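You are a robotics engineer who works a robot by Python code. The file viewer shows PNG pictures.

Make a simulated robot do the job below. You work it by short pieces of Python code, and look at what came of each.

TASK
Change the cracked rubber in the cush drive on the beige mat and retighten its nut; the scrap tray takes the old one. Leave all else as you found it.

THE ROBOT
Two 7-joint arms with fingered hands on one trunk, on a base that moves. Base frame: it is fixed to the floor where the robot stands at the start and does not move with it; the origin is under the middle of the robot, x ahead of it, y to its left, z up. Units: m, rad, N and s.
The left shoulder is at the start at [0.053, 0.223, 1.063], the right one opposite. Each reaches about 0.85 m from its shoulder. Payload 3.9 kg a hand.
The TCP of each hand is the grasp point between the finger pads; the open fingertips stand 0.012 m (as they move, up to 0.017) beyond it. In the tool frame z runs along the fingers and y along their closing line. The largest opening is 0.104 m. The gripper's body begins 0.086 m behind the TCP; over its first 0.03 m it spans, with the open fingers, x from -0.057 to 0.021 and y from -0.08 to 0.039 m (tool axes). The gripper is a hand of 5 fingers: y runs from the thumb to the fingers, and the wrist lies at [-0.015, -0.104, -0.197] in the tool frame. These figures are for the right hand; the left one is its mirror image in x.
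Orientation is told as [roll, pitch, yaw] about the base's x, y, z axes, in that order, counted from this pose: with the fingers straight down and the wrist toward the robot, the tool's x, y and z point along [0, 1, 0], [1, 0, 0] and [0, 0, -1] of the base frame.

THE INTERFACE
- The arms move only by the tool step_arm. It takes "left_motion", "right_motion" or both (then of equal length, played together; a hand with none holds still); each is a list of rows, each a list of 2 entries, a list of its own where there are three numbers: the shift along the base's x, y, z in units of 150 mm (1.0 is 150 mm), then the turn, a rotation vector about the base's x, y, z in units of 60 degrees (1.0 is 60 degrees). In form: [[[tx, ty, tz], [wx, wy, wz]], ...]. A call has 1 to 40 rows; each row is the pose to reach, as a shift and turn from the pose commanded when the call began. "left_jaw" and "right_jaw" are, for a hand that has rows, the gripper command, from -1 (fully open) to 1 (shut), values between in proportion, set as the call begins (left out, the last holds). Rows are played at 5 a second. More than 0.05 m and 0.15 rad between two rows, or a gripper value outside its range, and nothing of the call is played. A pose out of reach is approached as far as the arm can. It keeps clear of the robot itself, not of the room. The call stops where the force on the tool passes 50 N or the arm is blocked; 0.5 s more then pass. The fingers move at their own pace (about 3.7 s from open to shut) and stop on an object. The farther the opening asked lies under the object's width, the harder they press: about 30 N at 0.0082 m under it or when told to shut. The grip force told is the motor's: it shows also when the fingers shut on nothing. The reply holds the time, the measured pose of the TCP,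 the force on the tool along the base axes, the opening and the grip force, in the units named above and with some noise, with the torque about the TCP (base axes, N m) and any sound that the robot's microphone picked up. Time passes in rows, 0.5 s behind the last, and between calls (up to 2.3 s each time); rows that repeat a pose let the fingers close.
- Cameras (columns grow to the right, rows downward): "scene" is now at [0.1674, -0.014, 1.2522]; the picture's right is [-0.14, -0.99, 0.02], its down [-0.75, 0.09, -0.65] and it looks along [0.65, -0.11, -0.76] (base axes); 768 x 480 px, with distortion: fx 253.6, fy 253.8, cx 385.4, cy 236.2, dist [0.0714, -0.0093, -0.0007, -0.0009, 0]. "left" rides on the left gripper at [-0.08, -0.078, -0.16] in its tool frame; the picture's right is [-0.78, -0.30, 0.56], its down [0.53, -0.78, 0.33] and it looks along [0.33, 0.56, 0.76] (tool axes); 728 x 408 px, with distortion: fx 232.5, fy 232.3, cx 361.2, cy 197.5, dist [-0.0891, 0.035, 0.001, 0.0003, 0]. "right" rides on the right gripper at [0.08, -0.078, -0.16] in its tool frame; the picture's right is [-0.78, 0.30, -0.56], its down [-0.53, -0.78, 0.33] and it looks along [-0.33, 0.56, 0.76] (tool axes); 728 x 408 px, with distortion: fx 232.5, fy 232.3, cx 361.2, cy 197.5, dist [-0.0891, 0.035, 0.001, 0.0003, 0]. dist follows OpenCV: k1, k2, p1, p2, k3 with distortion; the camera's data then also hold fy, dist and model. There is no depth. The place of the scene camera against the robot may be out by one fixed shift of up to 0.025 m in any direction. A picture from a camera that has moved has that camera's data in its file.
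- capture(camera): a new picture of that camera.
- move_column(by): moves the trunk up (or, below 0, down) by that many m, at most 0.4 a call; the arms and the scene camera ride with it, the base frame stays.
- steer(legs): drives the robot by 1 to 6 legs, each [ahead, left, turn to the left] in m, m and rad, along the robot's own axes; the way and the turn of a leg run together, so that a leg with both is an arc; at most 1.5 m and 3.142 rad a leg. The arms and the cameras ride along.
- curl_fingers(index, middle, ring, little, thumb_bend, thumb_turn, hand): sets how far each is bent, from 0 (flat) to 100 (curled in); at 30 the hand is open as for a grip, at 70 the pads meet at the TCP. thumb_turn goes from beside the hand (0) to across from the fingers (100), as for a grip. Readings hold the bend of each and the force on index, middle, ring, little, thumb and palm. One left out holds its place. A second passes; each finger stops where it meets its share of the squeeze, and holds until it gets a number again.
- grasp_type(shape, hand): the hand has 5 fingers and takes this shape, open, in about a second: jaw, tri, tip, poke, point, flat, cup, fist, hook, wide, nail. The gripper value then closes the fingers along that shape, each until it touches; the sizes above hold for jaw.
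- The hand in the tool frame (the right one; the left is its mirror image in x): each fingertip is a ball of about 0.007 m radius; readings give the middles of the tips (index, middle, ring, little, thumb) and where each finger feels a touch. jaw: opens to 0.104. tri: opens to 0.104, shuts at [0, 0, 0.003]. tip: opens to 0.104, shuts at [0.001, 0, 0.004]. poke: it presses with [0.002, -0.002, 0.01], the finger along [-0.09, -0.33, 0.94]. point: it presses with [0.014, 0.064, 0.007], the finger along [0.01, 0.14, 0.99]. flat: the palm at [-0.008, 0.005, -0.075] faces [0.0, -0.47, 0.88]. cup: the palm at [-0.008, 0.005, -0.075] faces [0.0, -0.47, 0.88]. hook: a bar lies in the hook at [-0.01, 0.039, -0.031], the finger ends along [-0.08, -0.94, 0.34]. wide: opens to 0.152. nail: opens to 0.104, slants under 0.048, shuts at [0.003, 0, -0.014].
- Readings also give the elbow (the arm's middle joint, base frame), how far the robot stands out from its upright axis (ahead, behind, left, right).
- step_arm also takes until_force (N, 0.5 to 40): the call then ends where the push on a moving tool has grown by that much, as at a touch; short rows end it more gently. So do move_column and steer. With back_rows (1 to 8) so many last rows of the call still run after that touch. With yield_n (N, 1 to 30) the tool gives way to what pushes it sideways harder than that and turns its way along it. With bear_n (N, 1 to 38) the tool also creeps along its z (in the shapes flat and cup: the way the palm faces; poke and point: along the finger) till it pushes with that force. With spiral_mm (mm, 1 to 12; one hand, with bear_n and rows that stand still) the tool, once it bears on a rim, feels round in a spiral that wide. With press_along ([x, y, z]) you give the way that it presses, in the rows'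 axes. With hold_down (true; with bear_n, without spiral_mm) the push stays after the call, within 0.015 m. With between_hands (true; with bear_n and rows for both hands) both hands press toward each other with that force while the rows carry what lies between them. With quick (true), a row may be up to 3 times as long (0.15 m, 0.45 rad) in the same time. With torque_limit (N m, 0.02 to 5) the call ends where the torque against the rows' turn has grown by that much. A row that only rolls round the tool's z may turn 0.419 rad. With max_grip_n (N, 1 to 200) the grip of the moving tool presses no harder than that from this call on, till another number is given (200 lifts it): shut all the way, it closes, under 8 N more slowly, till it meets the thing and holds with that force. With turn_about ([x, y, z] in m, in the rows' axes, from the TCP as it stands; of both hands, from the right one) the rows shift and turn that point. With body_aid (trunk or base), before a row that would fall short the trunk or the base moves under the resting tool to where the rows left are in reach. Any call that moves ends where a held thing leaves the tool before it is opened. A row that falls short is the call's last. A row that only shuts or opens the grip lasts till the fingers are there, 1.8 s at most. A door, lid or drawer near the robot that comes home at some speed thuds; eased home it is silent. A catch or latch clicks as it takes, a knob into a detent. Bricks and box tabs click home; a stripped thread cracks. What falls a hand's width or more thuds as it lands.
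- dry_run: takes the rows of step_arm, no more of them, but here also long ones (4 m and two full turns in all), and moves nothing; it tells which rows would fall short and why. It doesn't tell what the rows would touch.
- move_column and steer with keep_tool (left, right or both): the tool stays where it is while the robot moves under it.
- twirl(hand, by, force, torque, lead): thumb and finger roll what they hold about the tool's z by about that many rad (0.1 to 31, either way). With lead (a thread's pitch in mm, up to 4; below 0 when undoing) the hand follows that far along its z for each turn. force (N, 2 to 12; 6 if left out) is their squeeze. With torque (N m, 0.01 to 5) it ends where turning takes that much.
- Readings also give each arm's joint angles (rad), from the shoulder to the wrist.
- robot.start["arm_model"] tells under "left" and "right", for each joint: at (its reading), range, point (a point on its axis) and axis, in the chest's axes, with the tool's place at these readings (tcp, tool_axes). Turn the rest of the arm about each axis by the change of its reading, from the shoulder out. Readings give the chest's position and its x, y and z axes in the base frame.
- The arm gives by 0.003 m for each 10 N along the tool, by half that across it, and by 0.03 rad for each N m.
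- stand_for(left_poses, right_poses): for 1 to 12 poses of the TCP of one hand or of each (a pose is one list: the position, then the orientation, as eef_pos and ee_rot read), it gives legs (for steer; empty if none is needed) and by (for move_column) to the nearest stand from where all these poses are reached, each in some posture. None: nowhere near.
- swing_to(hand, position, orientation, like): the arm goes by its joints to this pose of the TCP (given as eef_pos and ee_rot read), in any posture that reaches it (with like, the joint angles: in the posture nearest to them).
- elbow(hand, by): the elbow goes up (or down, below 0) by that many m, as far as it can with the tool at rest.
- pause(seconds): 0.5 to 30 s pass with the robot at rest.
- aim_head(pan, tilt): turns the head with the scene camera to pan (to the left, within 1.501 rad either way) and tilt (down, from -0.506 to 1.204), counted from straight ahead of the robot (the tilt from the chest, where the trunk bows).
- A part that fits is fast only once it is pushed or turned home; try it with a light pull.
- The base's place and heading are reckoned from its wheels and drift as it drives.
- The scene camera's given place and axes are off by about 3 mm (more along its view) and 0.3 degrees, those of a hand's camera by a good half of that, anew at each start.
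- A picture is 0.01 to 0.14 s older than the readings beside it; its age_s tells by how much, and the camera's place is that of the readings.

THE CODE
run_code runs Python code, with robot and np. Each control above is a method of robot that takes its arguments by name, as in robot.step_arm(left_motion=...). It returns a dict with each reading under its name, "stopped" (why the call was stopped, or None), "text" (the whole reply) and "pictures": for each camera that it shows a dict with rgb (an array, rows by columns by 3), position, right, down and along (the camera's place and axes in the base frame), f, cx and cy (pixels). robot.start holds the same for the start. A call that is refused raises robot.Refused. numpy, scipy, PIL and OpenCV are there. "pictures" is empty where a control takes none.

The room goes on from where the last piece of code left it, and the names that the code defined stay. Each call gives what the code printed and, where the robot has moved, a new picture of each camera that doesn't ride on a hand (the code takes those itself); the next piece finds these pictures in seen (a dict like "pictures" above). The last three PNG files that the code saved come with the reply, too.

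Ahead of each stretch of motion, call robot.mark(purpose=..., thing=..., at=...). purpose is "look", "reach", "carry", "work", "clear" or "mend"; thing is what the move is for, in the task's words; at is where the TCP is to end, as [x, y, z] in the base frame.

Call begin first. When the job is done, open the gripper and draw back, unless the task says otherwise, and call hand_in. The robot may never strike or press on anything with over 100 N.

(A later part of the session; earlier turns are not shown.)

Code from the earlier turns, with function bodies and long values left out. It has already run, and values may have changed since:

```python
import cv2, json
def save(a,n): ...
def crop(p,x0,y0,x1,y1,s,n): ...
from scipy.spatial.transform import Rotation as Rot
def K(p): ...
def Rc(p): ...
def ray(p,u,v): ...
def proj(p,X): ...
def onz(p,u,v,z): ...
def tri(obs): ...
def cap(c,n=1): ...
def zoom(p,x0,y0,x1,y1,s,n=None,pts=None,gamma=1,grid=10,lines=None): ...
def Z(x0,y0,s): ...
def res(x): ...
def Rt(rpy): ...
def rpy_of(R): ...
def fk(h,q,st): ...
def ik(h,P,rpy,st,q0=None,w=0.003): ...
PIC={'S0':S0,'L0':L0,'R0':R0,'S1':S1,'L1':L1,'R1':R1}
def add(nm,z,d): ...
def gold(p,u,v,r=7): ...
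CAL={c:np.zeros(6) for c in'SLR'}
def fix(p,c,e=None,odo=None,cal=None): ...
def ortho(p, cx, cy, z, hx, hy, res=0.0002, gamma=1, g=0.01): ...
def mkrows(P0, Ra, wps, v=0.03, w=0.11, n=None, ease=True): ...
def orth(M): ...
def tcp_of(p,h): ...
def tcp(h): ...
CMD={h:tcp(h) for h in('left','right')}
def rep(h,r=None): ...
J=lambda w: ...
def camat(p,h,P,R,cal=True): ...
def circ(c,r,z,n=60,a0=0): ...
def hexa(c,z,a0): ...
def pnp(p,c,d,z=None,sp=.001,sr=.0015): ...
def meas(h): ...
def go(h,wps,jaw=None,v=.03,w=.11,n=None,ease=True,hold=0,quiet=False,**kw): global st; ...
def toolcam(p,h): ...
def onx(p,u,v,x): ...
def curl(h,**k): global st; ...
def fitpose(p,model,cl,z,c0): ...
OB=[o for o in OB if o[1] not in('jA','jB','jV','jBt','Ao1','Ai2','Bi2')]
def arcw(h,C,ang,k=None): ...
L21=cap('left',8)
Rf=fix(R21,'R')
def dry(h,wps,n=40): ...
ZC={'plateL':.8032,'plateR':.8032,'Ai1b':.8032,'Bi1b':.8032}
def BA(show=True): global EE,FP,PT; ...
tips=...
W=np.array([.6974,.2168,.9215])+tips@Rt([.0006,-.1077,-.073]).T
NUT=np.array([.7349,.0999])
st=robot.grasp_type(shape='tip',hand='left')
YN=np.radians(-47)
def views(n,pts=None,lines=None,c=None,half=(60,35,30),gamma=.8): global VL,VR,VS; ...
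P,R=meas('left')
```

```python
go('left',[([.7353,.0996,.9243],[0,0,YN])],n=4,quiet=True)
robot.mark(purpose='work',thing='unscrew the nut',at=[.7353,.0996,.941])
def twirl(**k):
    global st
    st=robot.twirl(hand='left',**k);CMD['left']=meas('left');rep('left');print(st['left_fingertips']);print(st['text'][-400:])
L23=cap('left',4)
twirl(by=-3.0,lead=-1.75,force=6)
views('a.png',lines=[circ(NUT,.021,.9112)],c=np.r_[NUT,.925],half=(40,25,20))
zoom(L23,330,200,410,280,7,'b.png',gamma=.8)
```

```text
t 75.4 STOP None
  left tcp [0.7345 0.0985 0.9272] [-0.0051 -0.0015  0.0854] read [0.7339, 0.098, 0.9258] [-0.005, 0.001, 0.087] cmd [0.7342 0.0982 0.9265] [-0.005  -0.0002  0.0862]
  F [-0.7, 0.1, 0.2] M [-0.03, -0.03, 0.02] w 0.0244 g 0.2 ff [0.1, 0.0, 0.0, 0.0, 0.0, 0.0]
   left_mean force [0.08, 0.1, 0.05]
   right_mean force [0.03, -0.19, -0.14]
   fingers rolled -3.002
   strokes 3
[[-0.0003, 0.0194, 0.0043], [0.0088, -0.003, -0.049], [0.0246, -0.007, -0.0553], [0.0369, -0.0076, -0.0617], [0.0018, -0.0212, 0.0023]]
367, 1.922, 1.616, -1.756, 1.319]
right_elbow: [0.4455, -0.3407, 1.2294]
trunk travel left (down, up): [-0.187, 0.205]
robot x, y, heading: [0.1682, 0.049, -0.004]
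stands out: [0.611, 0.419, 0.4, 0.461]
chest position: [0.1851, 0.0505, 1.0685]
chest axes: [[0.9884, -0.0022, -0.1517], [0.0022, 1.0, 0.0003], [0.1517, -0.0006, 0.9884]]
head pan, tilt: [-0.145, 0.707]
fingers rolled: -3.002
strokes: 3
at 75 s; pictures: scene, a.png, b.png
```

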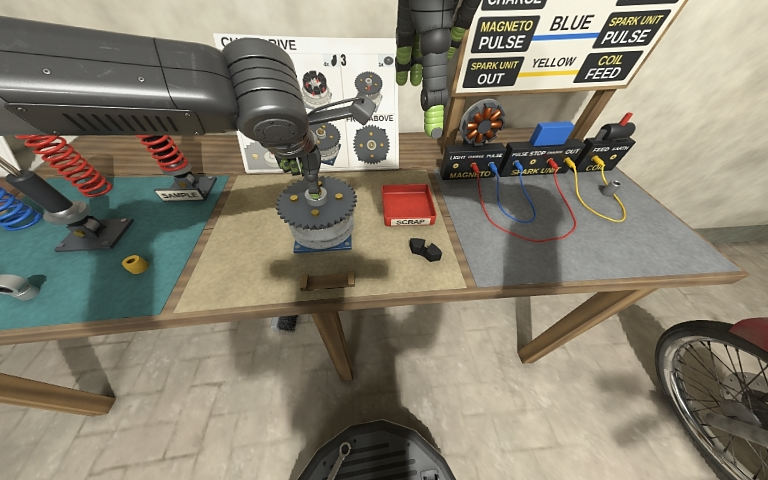

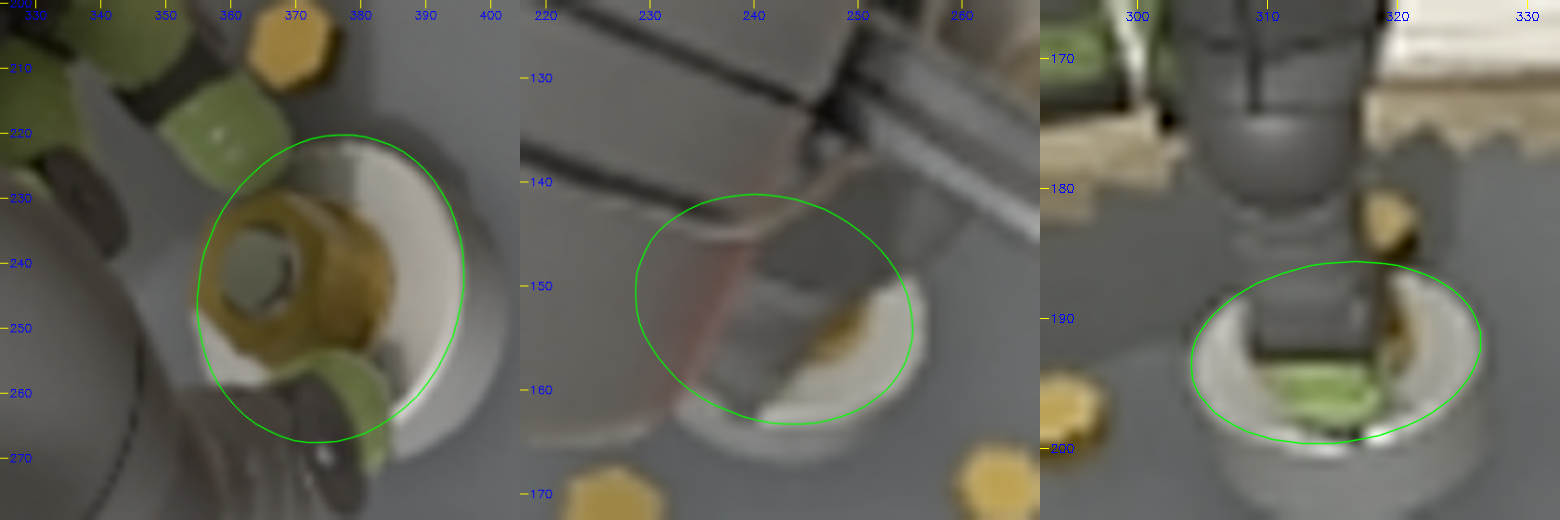

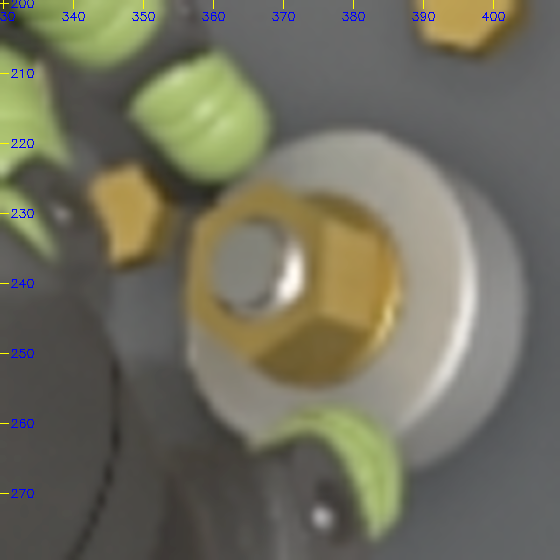

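```python
L24=cap('left',16)
save(np.hstack([ortho(fix(q,'L'),.735,.1,.9254,.025,.025,.00008,g=.005,gamma=.6) for q in(L23,L24)]),'b.png')
save(np.hstack([zoom(q,345,215,405,270,12,gamma=.6) for q in(L23,L24)]),'a.png')
print(st['left_joint angles'])
```

```text
[2.096, 0.398, -1.859, 1.723, 1.239, -1.283, 1.494]
at 75 s; pictures: b.png, a.png
```

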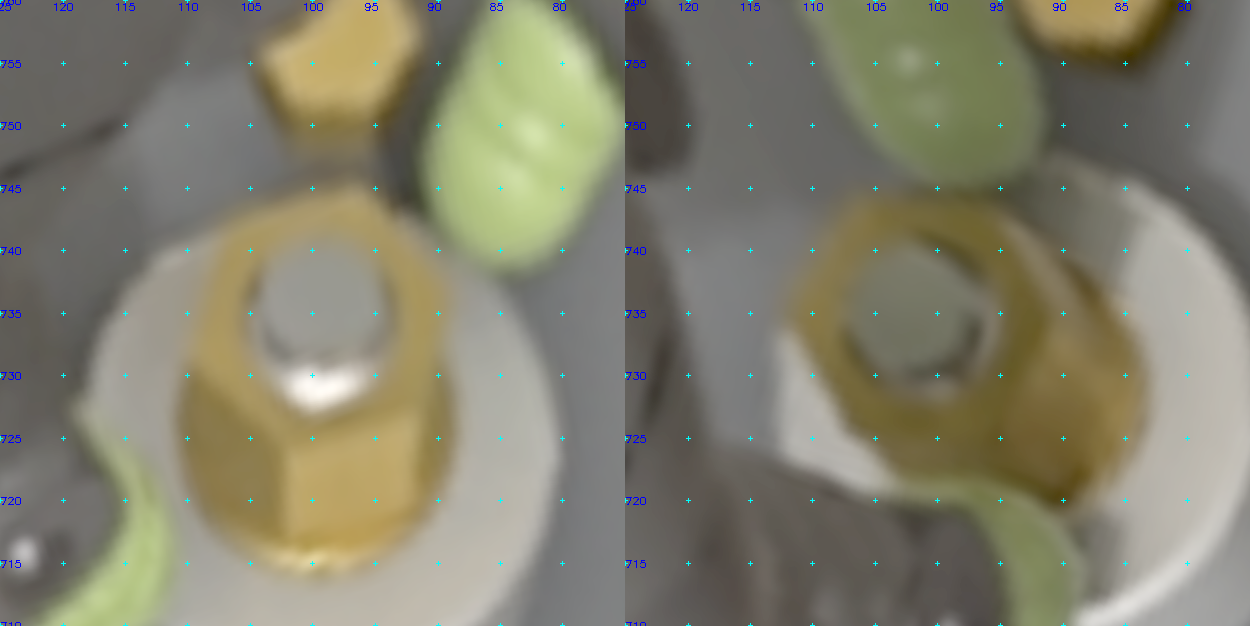

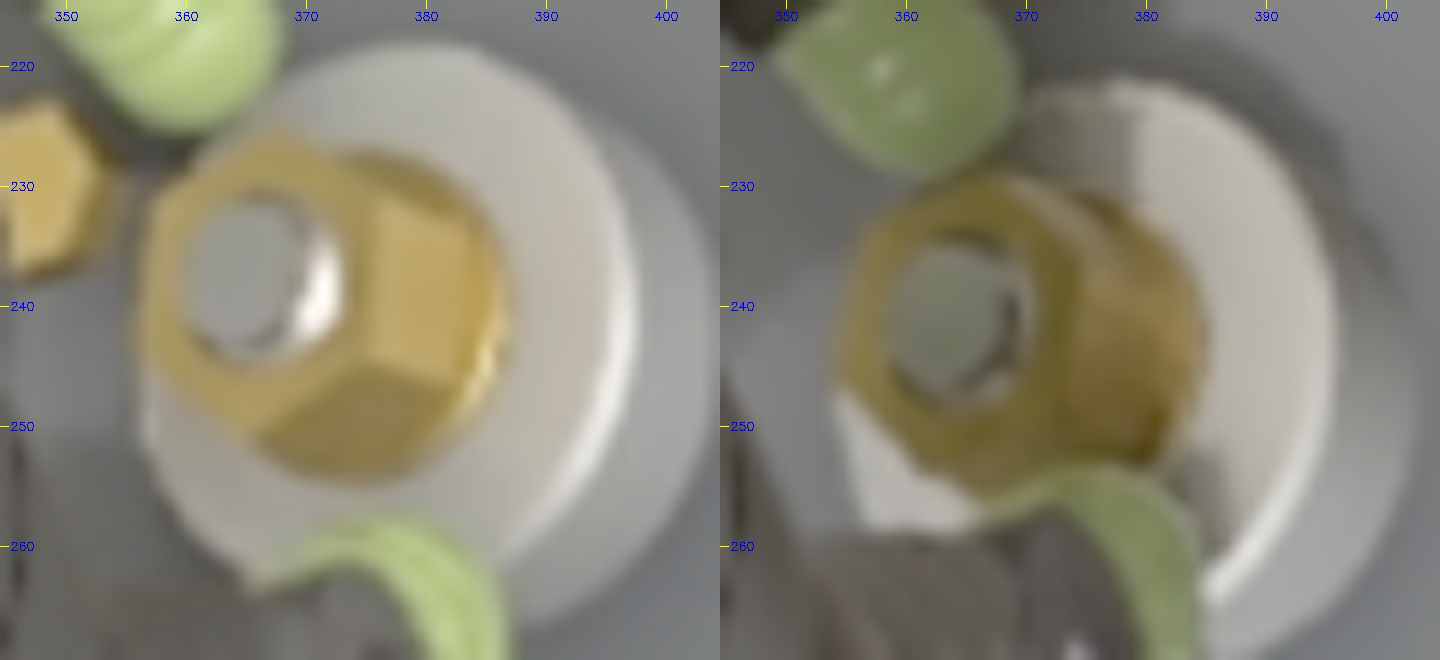

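```python
def rollrows(h,P1,y1,dz=0,step=.3,hold=0):
    P0,Ra=CMD[h];r0=rpy_of(Ra);n=max(2,int(np.ceil(abs(y1-r0[2])/step*1.25)));u=np.arange(1,n+1)/n;u=.5*u+.5*(3*u*u-2*u**3);rows=[];prev=np.zeros(3)
    for t in u:
        R=Rt([r0[0]*(1-t),r0[1]*(1-t),r0[2]+(y1-r0[2])*t]);rv=Rot.from_matrix(R@Ra.T).as_rotvec()
        if rv@prev<-1: rv=rv*(1-2*np.pi/np.linalg.norm(rv))
        prev=rv;rows.append([list(map(float,(np.array(P1)-P0)*t/.15)),list(map(float,rv/(np.pi/3)))])
    return rows+[rows[-1]]*hold
for y in(-120,-150,-180,30,60): print(y,robot.dry_run(left_motion=rollrows('left',[.7353,.0996,.9255],np.radians(y)))['text'].split('\n')[0])
q=st['left_joint angles']
for y in range(60,-181,-30):
    q,e,m=ik('left',[.735,.1,.925],[0,0,np.radians(y)],st,q);print(y,q,round(e,4),fk('left',q,st)[2][[3,5]].ravel())
```

```text
-120 every row is in reach
-150 every row is in reach
-180 left hand would fall short: row 12, 13, 14 (row 12: joint 5, 6 at its end (1 is at the shoulder); short by 0.002 m and 0.122 rad; no clear posture reaches the last pose from here; it does with the base 0.1 m ahead and 0.0 to the left; it does with the tool turned by [0.0, -0.524, 0.0] rad about the base axes; with body_aid the robot looks for a place from which the rows are in reach)
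30 every row is in reach
60 every row is in reach
60 [ 2.1281  0.072  -1.9766  1.3457  1.5416 -1.7118  2.2053] 0.0 [0.5278 0.2772 1.1858 0.6699 0.0171 1.1223]
30 [ 2.0646  0.2675 -1.8332  1.597   1.273  -1.5619  1.8413] 0.0 [0.5276 0.3399 1.1665 0.6371 0.0608 1.1223]
0 [ 1.9087  0.4543 -1.6264  1.7249  1.1179 -1.3904  1.3265] 0.0 [0.5217 0.3978 1.1188 0.6306 0.115  1.1223]
-30 [ 1.7412  0.5594 -1.4135  1.7016  1.2242 -1.2113  0.6651] 0.0 [0.5117 0.4291 1.0723 0.6521 0.1652 1.1223]
-60 [ 1.6438  0.5509 -1.2695  1.533   1.5468 -1.1835 -0.0865] 0.0 [0.5124 0.4272 1.047  0.6958 0.198  1.1222]
-90 [ 1.6414  0.4427 -1.2291  1.2516  1.8549 -1.3729 -0.7785] 0.0 [0.5273 0.3953 1.0458 0.75   0.2045 1.1222]
-120 [ 1.7269  0.2615 -1.3375  0.8839  2.0714 -1.6645 -1.3898] 0.0 [0.545  0.3378 1.0698 0.8001 0.183  1.1222]
-150 [ 1.8202 -0.0301 -1.583   0.3794  2.1871 -2.0071 -2.0527] 0.0004 [0.5486 0.2421 1.0953 0.8324 0.1394 1.1222]
-180 [ 2.0054 -0.1687 -2.5191  0.4522  2.8623 -2.0071 -2.6745] 0.0205 [0.5359 0.2055 1.1376 0.8165 0.0921 1.123 ]
at 75 s; pictures: scene
```

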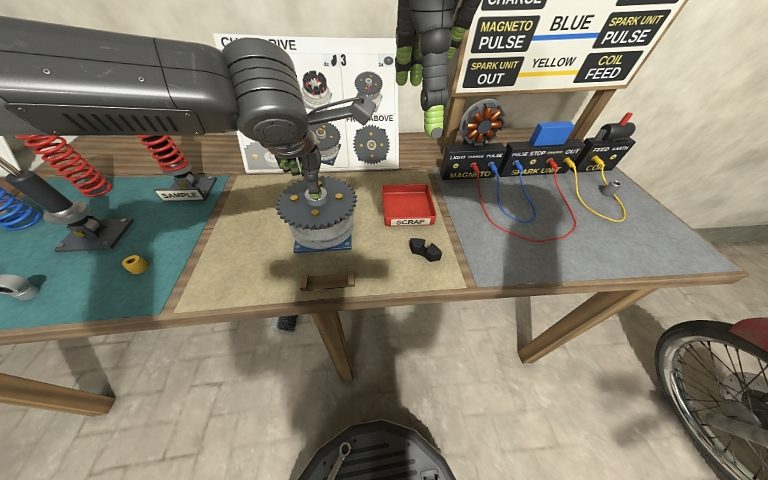

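```python
def roll(h,P1,y1,jaw=None,step=.3,hold=0,pre=0,quiet=True,extra={},**kw):
    global st
    rows=[[[0.,0,0],[0.,0,0]]]*pre+rollrows(h,P1,y1,step=step,hold=hold);a={h+'_motion':rows}
    if jaw is not None:a[h+'_jaw']=float(jaw)
    st=robot.step_arm(**a,**kw,**(extra(len(rows)) if extra else {}))
    CMD[h]=meas(h) if st['stopped'] or 'bear_n' in kw else (np.array(P1,float),Rt([0,0,y1]))
    if not quiet or st['stopped']:rep(h)
CMD['right']=(np.array([.596,-.0456,1.1314]),Rt([-.001,.003,-.002]))
RR=([.62,-.13,1.03],[0,0,.3]);dry('right',[RR],10)
CMD['left']=(np.array([.7345,.0985,.9262]),CMD['left'][1])
roll('left',[.735,.0997,.9255],np.radians(-120),jaw=J(.031),pre=1,extra=lambda n:{'right_motion':mkrows(*CMD['right'],[RR],n=n)},quiet=False)
CMD['right']=(np.array(RR[0]),Rt(RR[1]));rep('right')
La=cap('left',4)
go('left',[([.735,.0997,.9255],[0,0,np.radians(-120)])],jaw=1,max_grip_n=6)
Lb=cap('left',4)
save(np.hstack([zoom(q,340,205,410,280,10,gamma=.7) for q in(La,Lb)]),'a.png')
```

```text
every row is in reach
right fingertips at the last pose, as now bent (base frame): [[0.673, -0.107, 1.029], [0.679, -0.123, 1.028], [0.684, -0.139, 1.032], [0.686, -0.154, 1.051], [0.563, -0.148, 1.03]]
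t 78.9 STOP None
  left tcp [0.7332 0.0995 0.9246] [-0.0044 -0.0076 -2.0933] read [0.7346, 0.0994, 0.9273] [-0.003, -0.007, -2.093] cmd [0.735  0.0997 0.9255] [ 0.      0.     -2.0944]
  F [0.0, 0.9, -0.2] M [0.03, 0.0, -0.01] w 0.0297 g 0.0 ff [0.0, 0.0, 0.1, 0.0, 0.0, 0.1]
   left joints allow a turn about the tool's z of [0.524, -4.189]
   right joints allow a turn about the tool's z of [2.618, -3.316]
t 78.9 STOP None
  right tcp [ 0.6206 -0.1293  1.0323] [-0.0009 -0.0048  0.3047] read [0.6191, -0.1299, 1.0328] [-0.003, -0.006, 0.303] cmd [ 0.62 -0.13  1.03] [0.  0.  0.3]
  F [-0.4, 0.6, 0.0] M [0.01, 0.02, -0.02] w 0.1039 g 0.0 ff [0.0, 0.0, 0.1, 0.1, 0.0, 0.1]
   left joints allow a turn about the tool's z of [0.524, -4.189]
   right joints allow a turn about the tool's z of [2.618, -3.316]
t 80.5 STOP None
  left tcp [0.7332 0.0998 0.9243] [-0.0046 -0.0075 -2.093 ] read [0.7347, 0.0997, 0.927] [-0.004, -0.007, -2.093] cmd [0.735  0.0997 0.9255] [ 0.      0.     -2.0944]
  F [-0.1, 0.9, -0.3] M [-0.02, -0.03, -0.02] w 0.015 g 6.2 ff [6.2, 0.0, 0.1, 0.1, 6.5, 0.0]
   left_mean force [-0.07, 0.21, 0.01]
   left_touch [[-0.0004, 0.0107, 0.0034], None, None, None, [-0.0001, -0.0088, 0.0031]]
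   right_mean force [-0.17, -0.05, -0.06]
   left joints allow a turn about the tool's z of [0.524, -4.189]
at 80 s; pictures: scene, a.png
```

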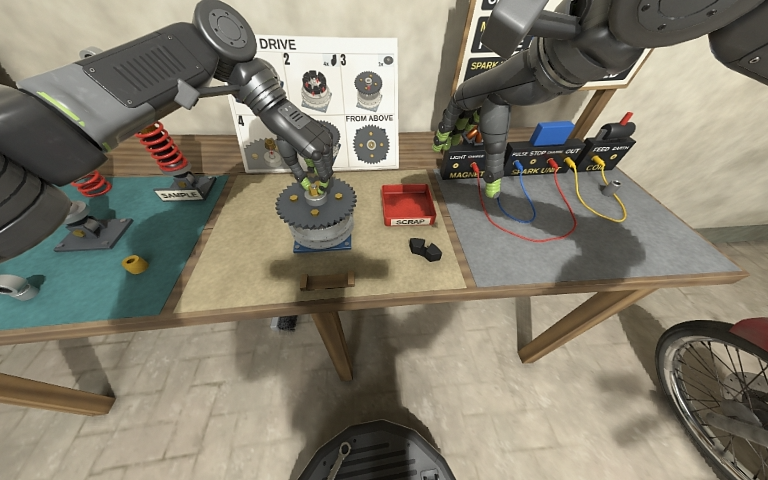

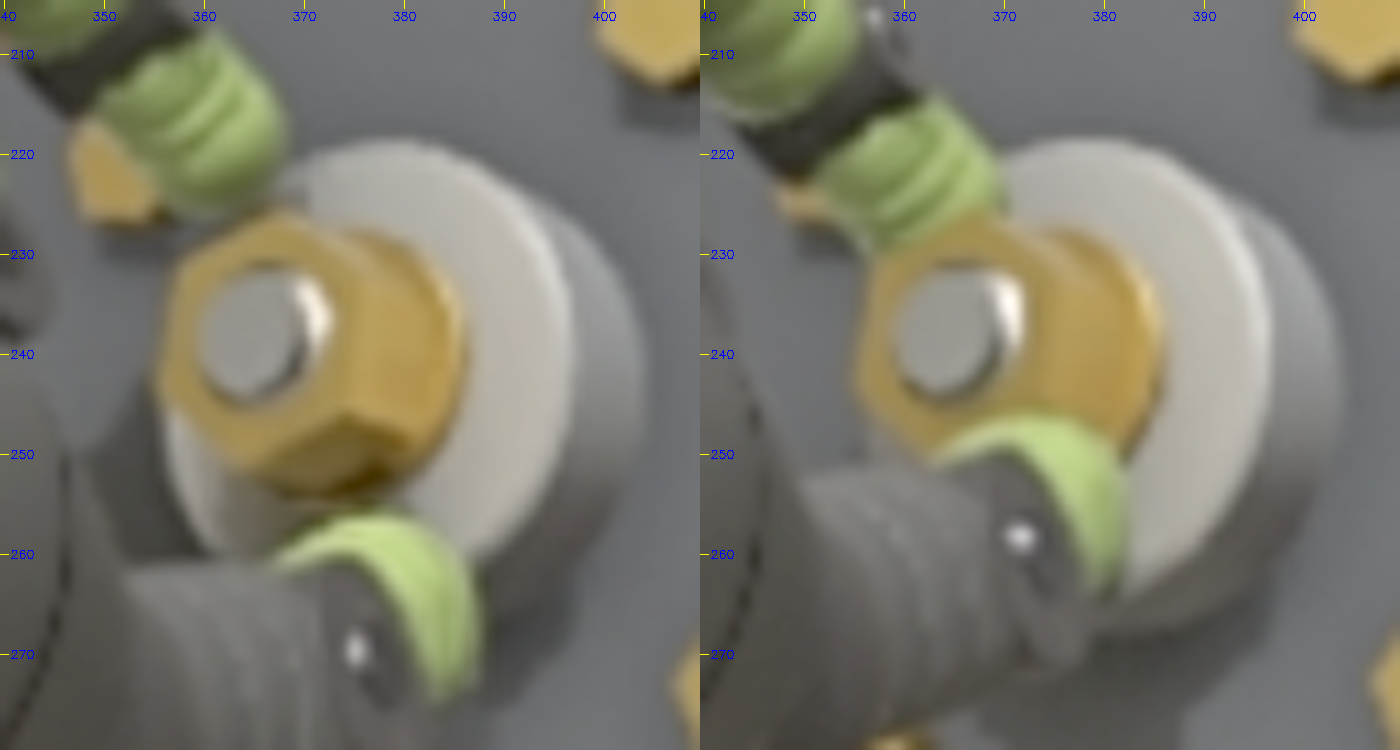

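```python
Y0,Y1=np.radians(-120),np.radians(59.9);zn=.9255;NC=np.array([.735,.0997])
roll('left',[*NC,zn+.0015],Y1,step=.28,hold=1,quiet=False)
Lb=cap('left',4);zn+=.0009
if not st['stopped'] and st['left_gripper_force']>3:
    roll('left',[*NC,zn],Y0,jaw=J(.031),pre=2,step=.35,quiet=False)
Lc=cap('left',4)
save(np.hstack([zoom(q,340,205,410,280,7,gamma=.7) for q in(La,Lb,Lc)]),'a.png')
```

```text
t 83.9 STOP None
  left tcp [0.7339 0.0996 0.9266] [-0.0068 -0.0084  1.0458] read [0.7343, 0.0978, 0.9271] [-0.005, -0.006, 1.047] cmd [0.735  0.0997 0.927 ] [0.     0.     1.0455]
  F [-4.0, 0.5, -0.2] M [0.02, 0.02, -0.04] w 0.0137 g 6.5 ff [4.3, 0.0, 0.0, 0.0, 7.0, 0.1]
   left_touch [[-0.0007, 0.0089, 0.0036], None, None, None, [0.001, -0.0095, 0.0027]]
   left joints allow a turn about the tool's z of [3.665, -1.047]
t 88.5 STOP None
  left tcp [0.7348 0.0969 0.9282] [-0.0064 -0.0043 -2.0924] read [0.7348, 0.098, 0.927] [-0.007, -0.002, -2.093] cmd [0.735  0.0997 0.9264] [ 0.      0.     -2.0944]
  F [-0.4, -0.1, 0.2] M [-0.01, 0.03, -0.01] w 0.0301 g 0.0 ff [0.1, 0.0, 0.0, 0.1, 0.0, 0.0]
   left joints allow a turn about the tool's z of [0.524, -4.189]
at 88 s; pictures: scene, a.png
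```

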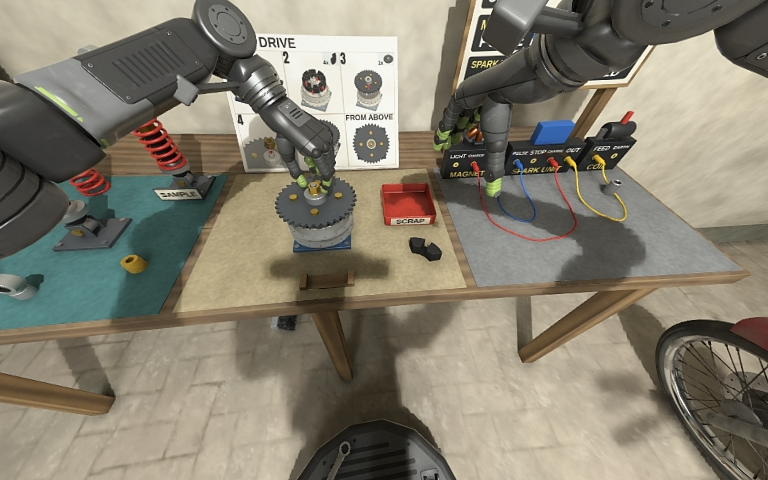

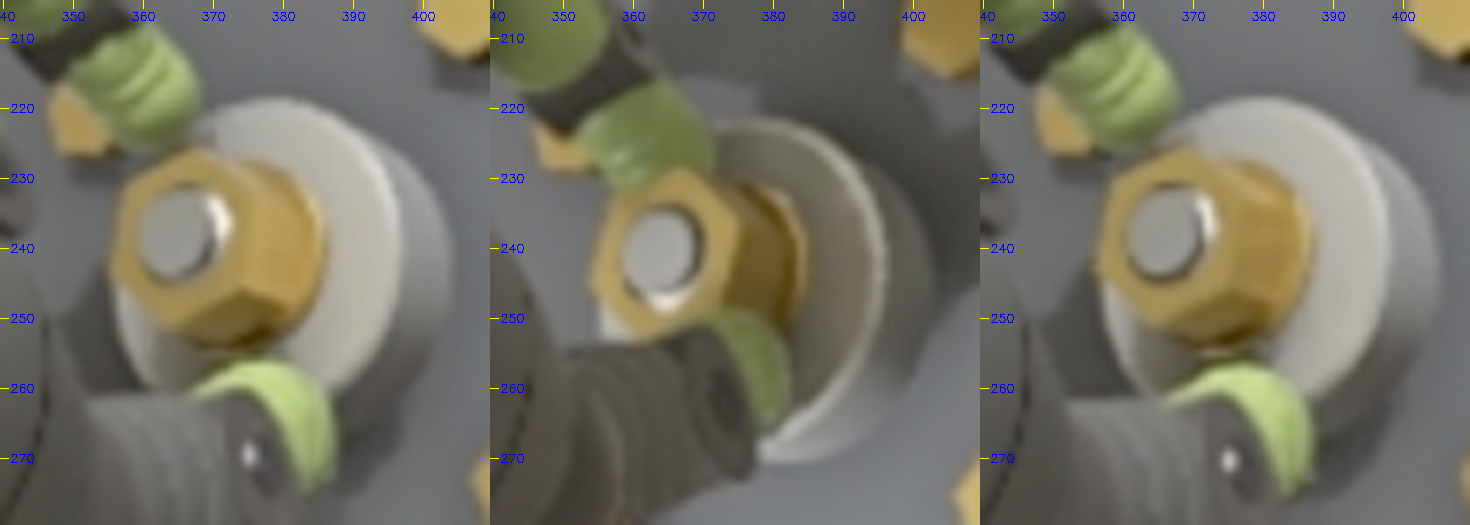

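```python
def goldc(p):
    a=p['rgb'][218:262,348:392].astype(float);m=((a[...,0]-a[...,2])>.4*a[...,0])&(a[...,0]>a[...,1]*1.08)
    v,u=np.nonzero(m);return np.round([u.mean()+348,v.mean()+218,len(u)],1)
def undo(n,pull=.002):
    global zn
    ims=[]
    for i in range(n):
        go('left',[([*NC,zn],[0,0,Y0])],jaw=1,quiet=True);t0=st.get('left_touch')
        roll('left',[NC[0]-.001,NC[1]-.0004,zn+.00085+pull],Y1,step=.28,hold=2)
        p=cap('left',3);fz=st['left_mean force'][2];print(i,round(zn,4),st['left_mean force'],st['left_finger forces'],goldc(p),st['stopped'])
        if st['stopped'] or fz>-1.0 or st['left_gripper_force']<3:
            ims.append(np.vstack([zoom(p,345,210,405,275,5,gamma=.7)]*2));break
        zn+=.00085
        roll('left',[*NC,zn],Y0,jaw=J(.031),pre=2,step=.35);q=cap('left',3);print('   ',goldc(q),st['left_eef_pos'])
        ims.append(np.vstack([zoom(r,345,210,405,275,5,gamma=.7) for r in(p,q)]))
        if st['stopped']:break
    save(np.hstack(ims),'a.png')
print(goldc(La),goldc(Lc));undo(3)
```

```text
[370.3 239.4 604. ] [371.4 239.5 604. ]
0 0.9264 [-3.9, 0.4, -1.0] [4.1, 0.0, 0.0, 0.0, 6.1, 0.0] [372.2 239.3 464. ] None
    [371.8 239.8 603. ] [0.7347, 0.0982, 0.9278]
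1 0.9273 [-2.94, 0.16, -1.91] [3.9, 0.1, 0.0, 0.0, 6.0, 0.0] [373.5 239.9 455. ] None
    [370.3 240.2 629. ] [0.7346, 0.0975, 0.9282]
2 0.9281 [-2.69, 0.69, -2.37] [5.1, 0.0, 0.0, 0.1, 6.0, 0.0] [371.8 240.3 455. ] None
    [372.2 239.4 624. ] [0.7355, 0.0986, 0.9296]
at 117 s; pictures: scene, a.png
```

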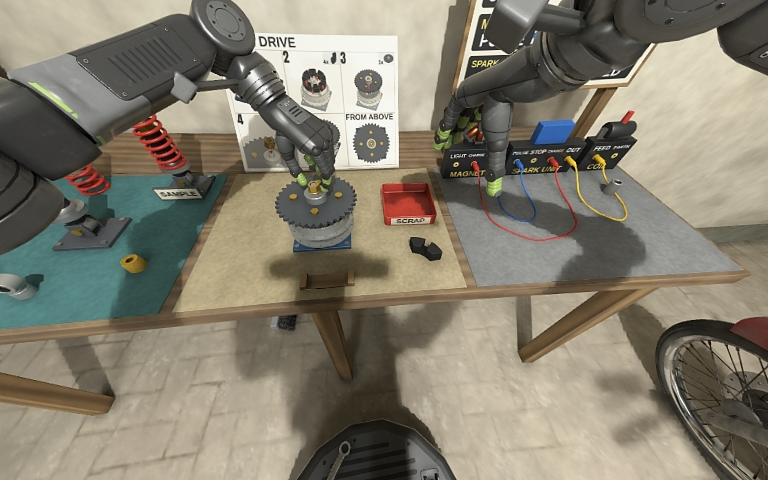

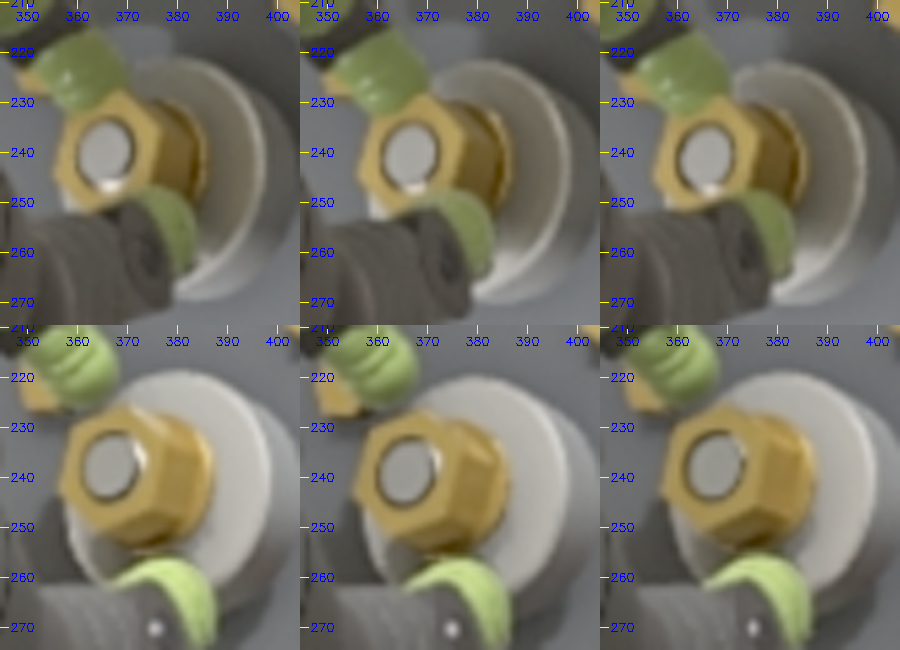

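```python
Ld=cap('left',10)
save(np.hstack([ortho(fix(q,'L'),.733,.104,.9277,.027,.025,.0001,g=.005,gamma=.8) for q in(La,Lc,Ld)]),'b.png')
print(Ld['position']-np.r_[NUT,.9277])
views('a.png',lines=[circ(NUT,.021,.9112),hexa(NUT,.9284,30)],c=np.r_[NUT,.925],half=(40,30,20))
```

```text
[-0.03    0.1059  0.162 ]
at 117 s; pictures: b.png, a.png
```

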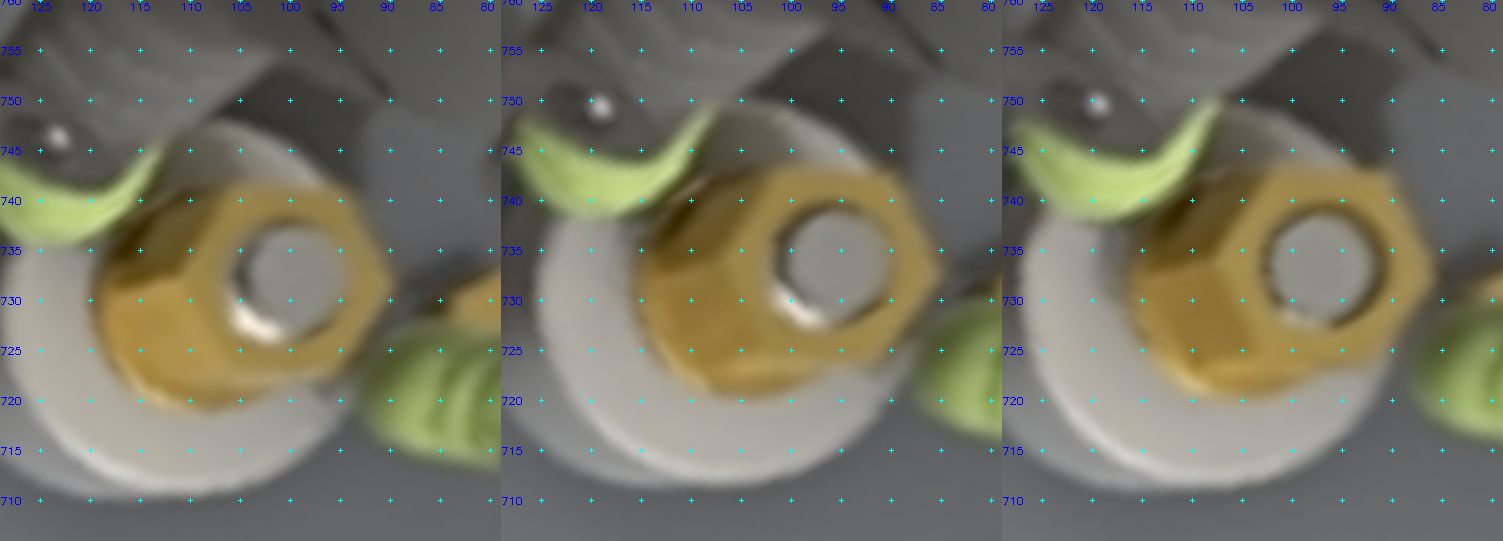

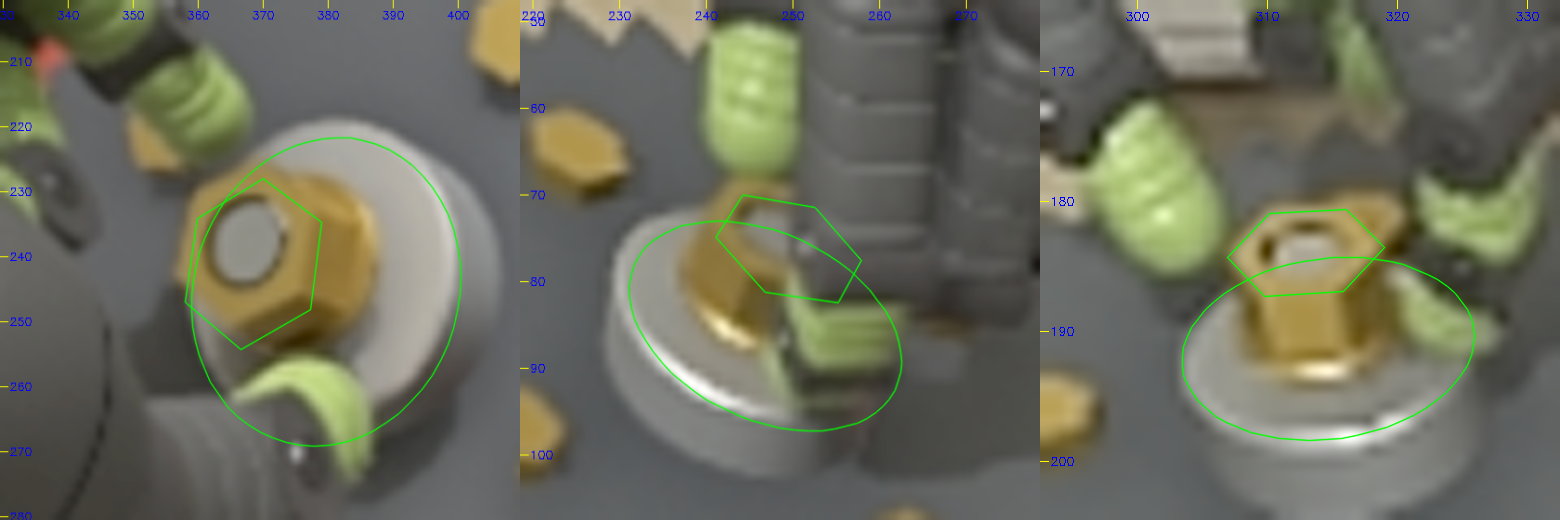

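```python
NS=4
def undo(n,pull=.0025):
    global zn,NS
    ims=[]
    for i in range(n):
        go('left',[([*NC,zn],[0,0,Y0])],jaw=1,quiet=True);t0=st.get('left_touch')
        roll('left',[NC[0]-.0015,NC[1]-.0004,zn+.000625+pull],Y1,step=.3,hold=2);NS+=1
        p=cap('left',3);fz=st['left_mean force'][2];print(NS,round(zn,4),st['left_mean force'],st['left_finger forces'],goldc(p),st['stopped'])
        if st['stopped'] or fz>-.9 or st['left_gripper_force']<3:
            ims.append(np.vstack([zoom(p,345,210,405,275,5,gamma=.7)]*2));break
        zn+=.000625
        roll('left',[*NC,zn],Y0,jaw=J(.031),pre=2,step=.38);q=cap('left',3);print('   ',goldc(q),st['left_eef_pos'])
        ims.append(np.vstack([zoom(r,345,210,405,275,5,gamma=.7) for r in(p,q)]))
        if st['stopped']:break
    save(np.hstack(ims),'a.png')
zn=.9278;undo(4)
```

```text
5 0.9278 [-2.24, 2.57, -2.8] [5.9, 0.0, 0.1, 0.0, 6.0, 0.0] [373.  241.2 492. ] None
    [371.2 239.4 635. ] [0.7356, 0.0985, 0.9284]
6 0.9284 [-3.74, 0.87, -1.94] [4.5, 0.0, 0.1, 0.1, 6.2, 0.0] [372.1 239.4 485. ] None
    [370.2 239.3 652. ] [0.7345, 0.0981, 0.9293]
7 0.929 [-3.22, 1.02, -0.08] [5.2, 0.0, 0.0, 0.0, 6.3, 0.1] [371.3 240.  488. ] None
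at 141 s; pictures: scene, a.png
```

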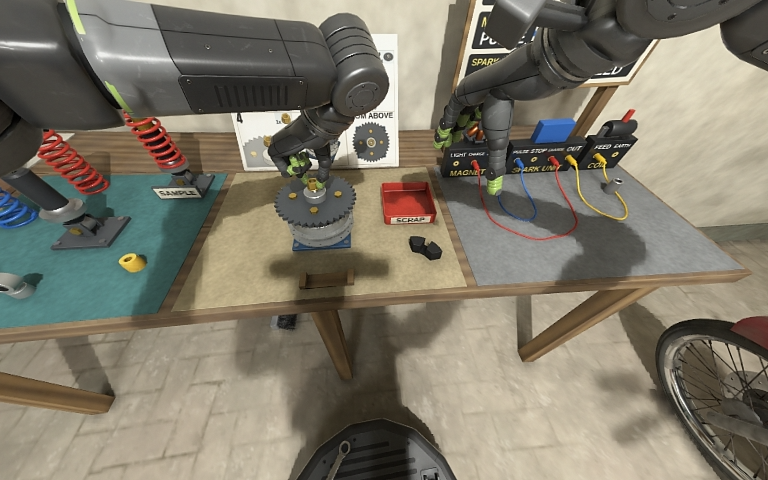

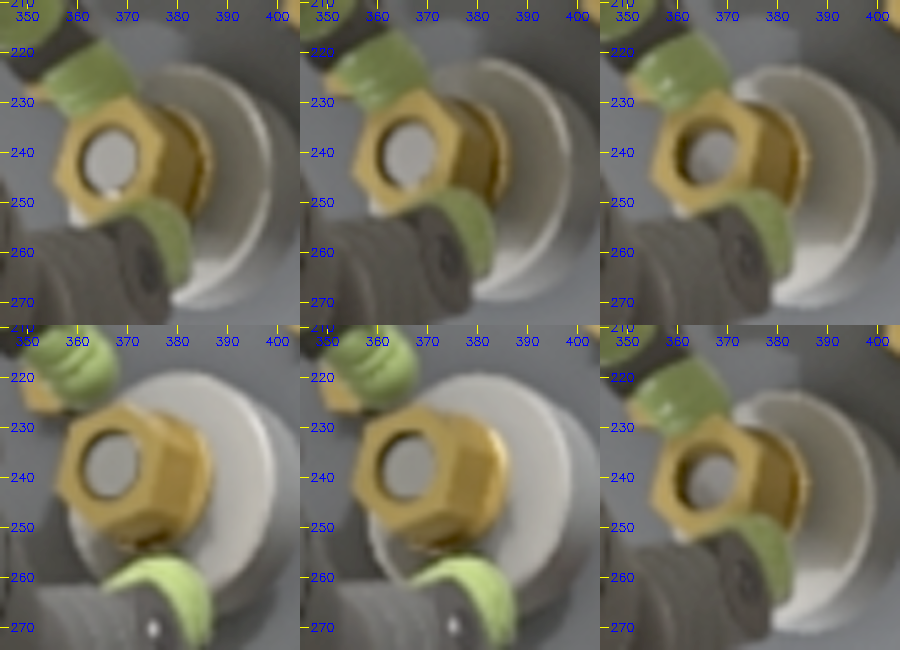

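```python
NP=np.array([.635,.235])
robot.mark(purpose='carry',thing='nut to the mat',at=[.635,.235,.8165])
go('left',[([NC[0]-.0025,NC[1],.936],[0,0,Y1]),([NC[0]-.0025,NC[1],.952],[0,0,Y1])],v=.005,until_force=4)
Le=cap('left',6);print(goldc(Le),st['robot x, y, heading'],st['chest position'])
if not st['stopped'] and st['left_gripper_force']>4:
    wp=[([.69,.18,.945],[0,0,.55]),([*NP,.89],[0,0,.1]),([*NP,.825],[0,0,0])]
    if 'every row' in dry('left',wp,20):
        go('left',wp,v=.025)
Lf=cap('left',6)
save(np.hstack([zoom(q,335,205,415,280,8,gamma=.7) for q in(Le,Lf)]),'a.png')
```

```text
t 141.9 STOP None
  left tcp [0.7334 0.1002 0.9521] [ 0.0029 -0.0044  1.044 ] read [0.7327, 0.0985, 0.9518] [0.005, -0.003, 1.044] cmd [0.7325 0.0997 0.952 ] [0.     0.     1.0455]
  F [0.5, 0.2, 0.7] M [0.01, -0.02, 0.01] w 0.0155 g 6.4 ff [5.8, 0.1, 0.1, 0.0, 5.8, 0.0]
   left_touch [[0.0001, 0.0085, 0.0041], None, None, None, [-0.0014, -0.0099, 0.0031]]
   left joints allow a turn about the tool's z of [3.665, -1.047]
[371.1 238.9 528. ] [0.1682, 0.049, -0.004] [0.1862, 0.0503, 1.0658]
every row is in reach
left fingertips at the last pose, as now bent (base frame): [[0.649, 0.234, 0.821], [0.633, 0.242, 0.883], [0.63, 0.259, 0.89], [0.63, 0.271, 0.895], [0.62, 0.233, 0.822]]
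t 145.8 STOP None
  left tcp [0.6348 0.2348 0.8262] [-0.0009 -0.0033 -0.0012] read [0.6352, 0.2346, 0.8259] [0.0, -0.004, 0.003] cmd [0.635 0.235 0.825] [0. 0. 0.]
  F [0.5, -1.1, 0.1] M [-0.01, 0.04, 0.01] w 0.0119 g 6.1 ff [5.8, 0.0, 0.0, 0.1, 5.8, 0.0]
   left_touch [[-0.0002, 0.0104, 0.0032], None, None, None, [-0.0005, -0.0088, 0.0038]]
   left joints allow a turn about the tool's z of [4.014, -1.745]
at 146 s; pictures: scene, a.png
```

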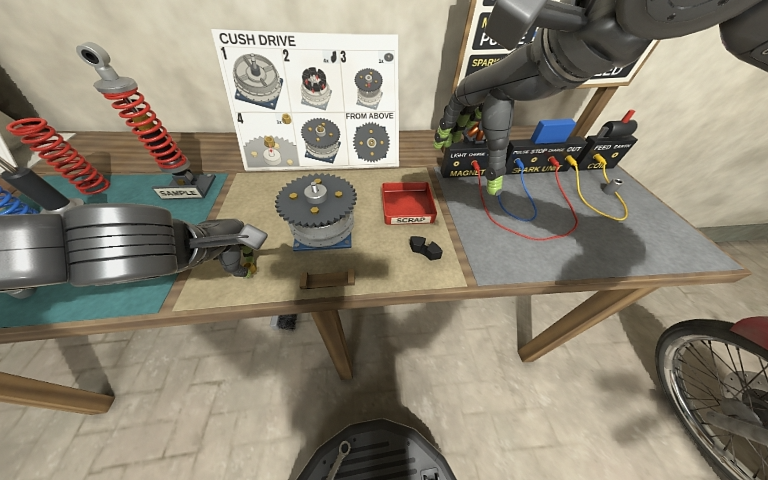

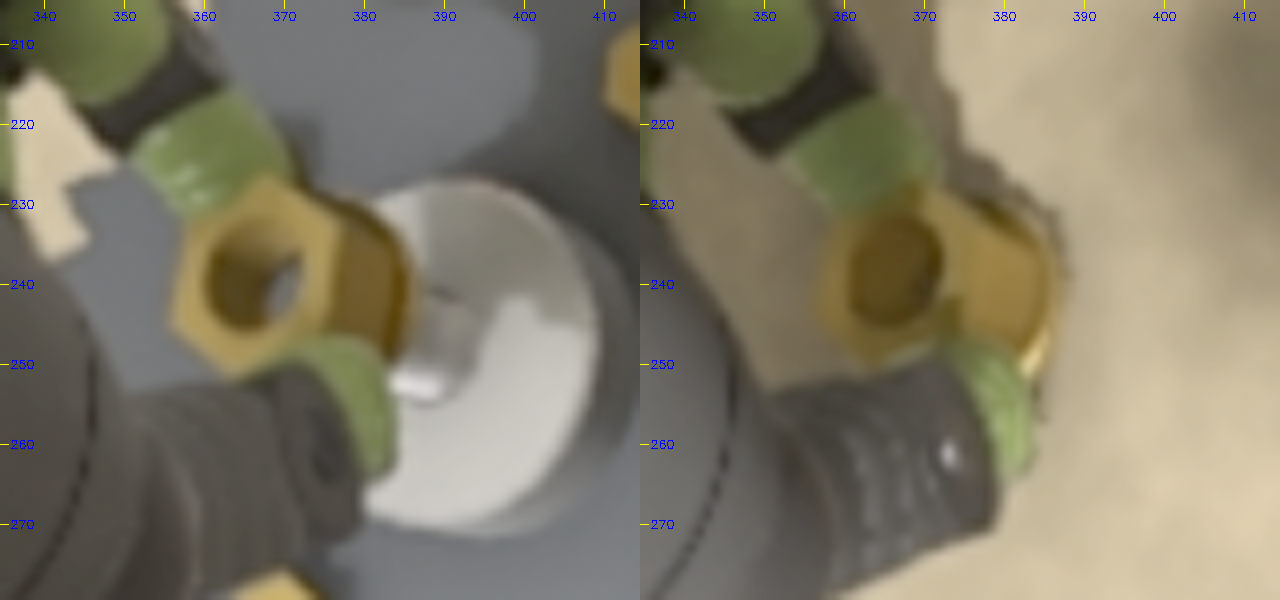

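```python
go('left',[([*NP,.8152],[0,0,0])],n=3,until_force=2)
NPOSE=meas('left');Lg=cap('left',4)
robot.mark(purpose='clear',thing='nut',at=[.65,.23,.93])
P,R=CMD['left']
go('left',[(P,[0,0,0])],jaw=J(.034),quiet=True);Lh=cap('left',4)
go('left',[([*NP,.86],[0,0,0]),([.655,.21,.945],[0,0,-.25])],quiet=True)
robot.mark(purpose='reach',thing='sprocket of the cush drive',at=[.735,.1,.9095])
st=robot.grasp_type(shape='tri',hand='left');print(st['left_fingertips'])
YS=np.radians(-47)
go('left',[([.734,.0985,.95],[0,0,YS])],jaw=J(.058),hold=2);print(st['left_fingertips'])
P,R=meas('left')
views('a.png',pts=np.vstack([P+np.array(st['left_fingertips'])@R.T]+[PT[k] for k in('bL','bF','bR','bB','stud')]),lines=[circ(NUT,.021,.9112)],c=np.r_[NUT,.915],half=(65,52,32))
save(np.hstack([zoom(q,335,205,415,280,8,gamma=.7) for q in(Lg,Lh)]),'b.png')
```

```text
t 147.2 STOP stopped in row 3 (left hand): the force on the tool changed by as much as was asked; the commanded pose now lies on the row's line, as far along as the tool got
  left tcp [0.6353 0.2344 0.8164] [-0.0004 -0.006  -0.0014] read [0.635, 0.2341, 0.8171] [0.0, -0.004, 0.003] cmd [0.6351 0.2343 0.8168] [-0.0002 -0.005   0.0008]
  F [0.4, 0.7, 1.1] M [0.0, -0.04, -0.01] w 0.0119 g 6.0 ff [6.0, 0.1, 0.1, 0.0, 6.1, 0.1]
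   left_touch [[-0.0011, 0.0098, 0.0042], None, None, None, [-0.0011, -0.0091, 0.0037]]
   left joints allow a turn about the tool's z of [4.014, -1.745]
   stopped in row 3 (left hand) the force on the tool changed by as much as was asked; the commanded pose now lies on the row's line, as far along as the tool got
[[-0.0071, 0.0567, 0.0043], [0.0085, 0.0524, 0.0034], [0.0248, -0.0072, -0.0546], [0.0367, -0.0079, -0.0627], [0.0011, -0.0597, 0.002]]
t 153.4 STOP None
  left tcp [0.7339 0.0988 0.9496] [-0.0036  0.0063 -0.8191] read [0.7334, 0.098, 0.9483] [-0.003, 0.007, -0.819] cmd [0.734  0.0985 0.95  ] [ 0.      0.     -0.8203]
  F [-0.6, 0.7, 0.4] M [-0.02, -0.03, 0.0] w 0.0584 g 0.0 ff [0.1, 0.0, 0.0, 0.1, 0.0, 0.0]
   left_mean force [0.91, -0.14, -0.24]
   right_mean force [0.5, -0.2, -0.14]
   left joints allow a turn about the tool's z of [1.745, -2.793]
[[-0.0092, 0.0363, 0.004], [0.0085, 0.0357, 0.0037], [0.0248, -0.0072, -0.0546], [0.0367, -0.0079, -0.0627], [0.0002, -0.0373, 0.0029]]
at 153 s; pictures: scene, a.png, b.png
```

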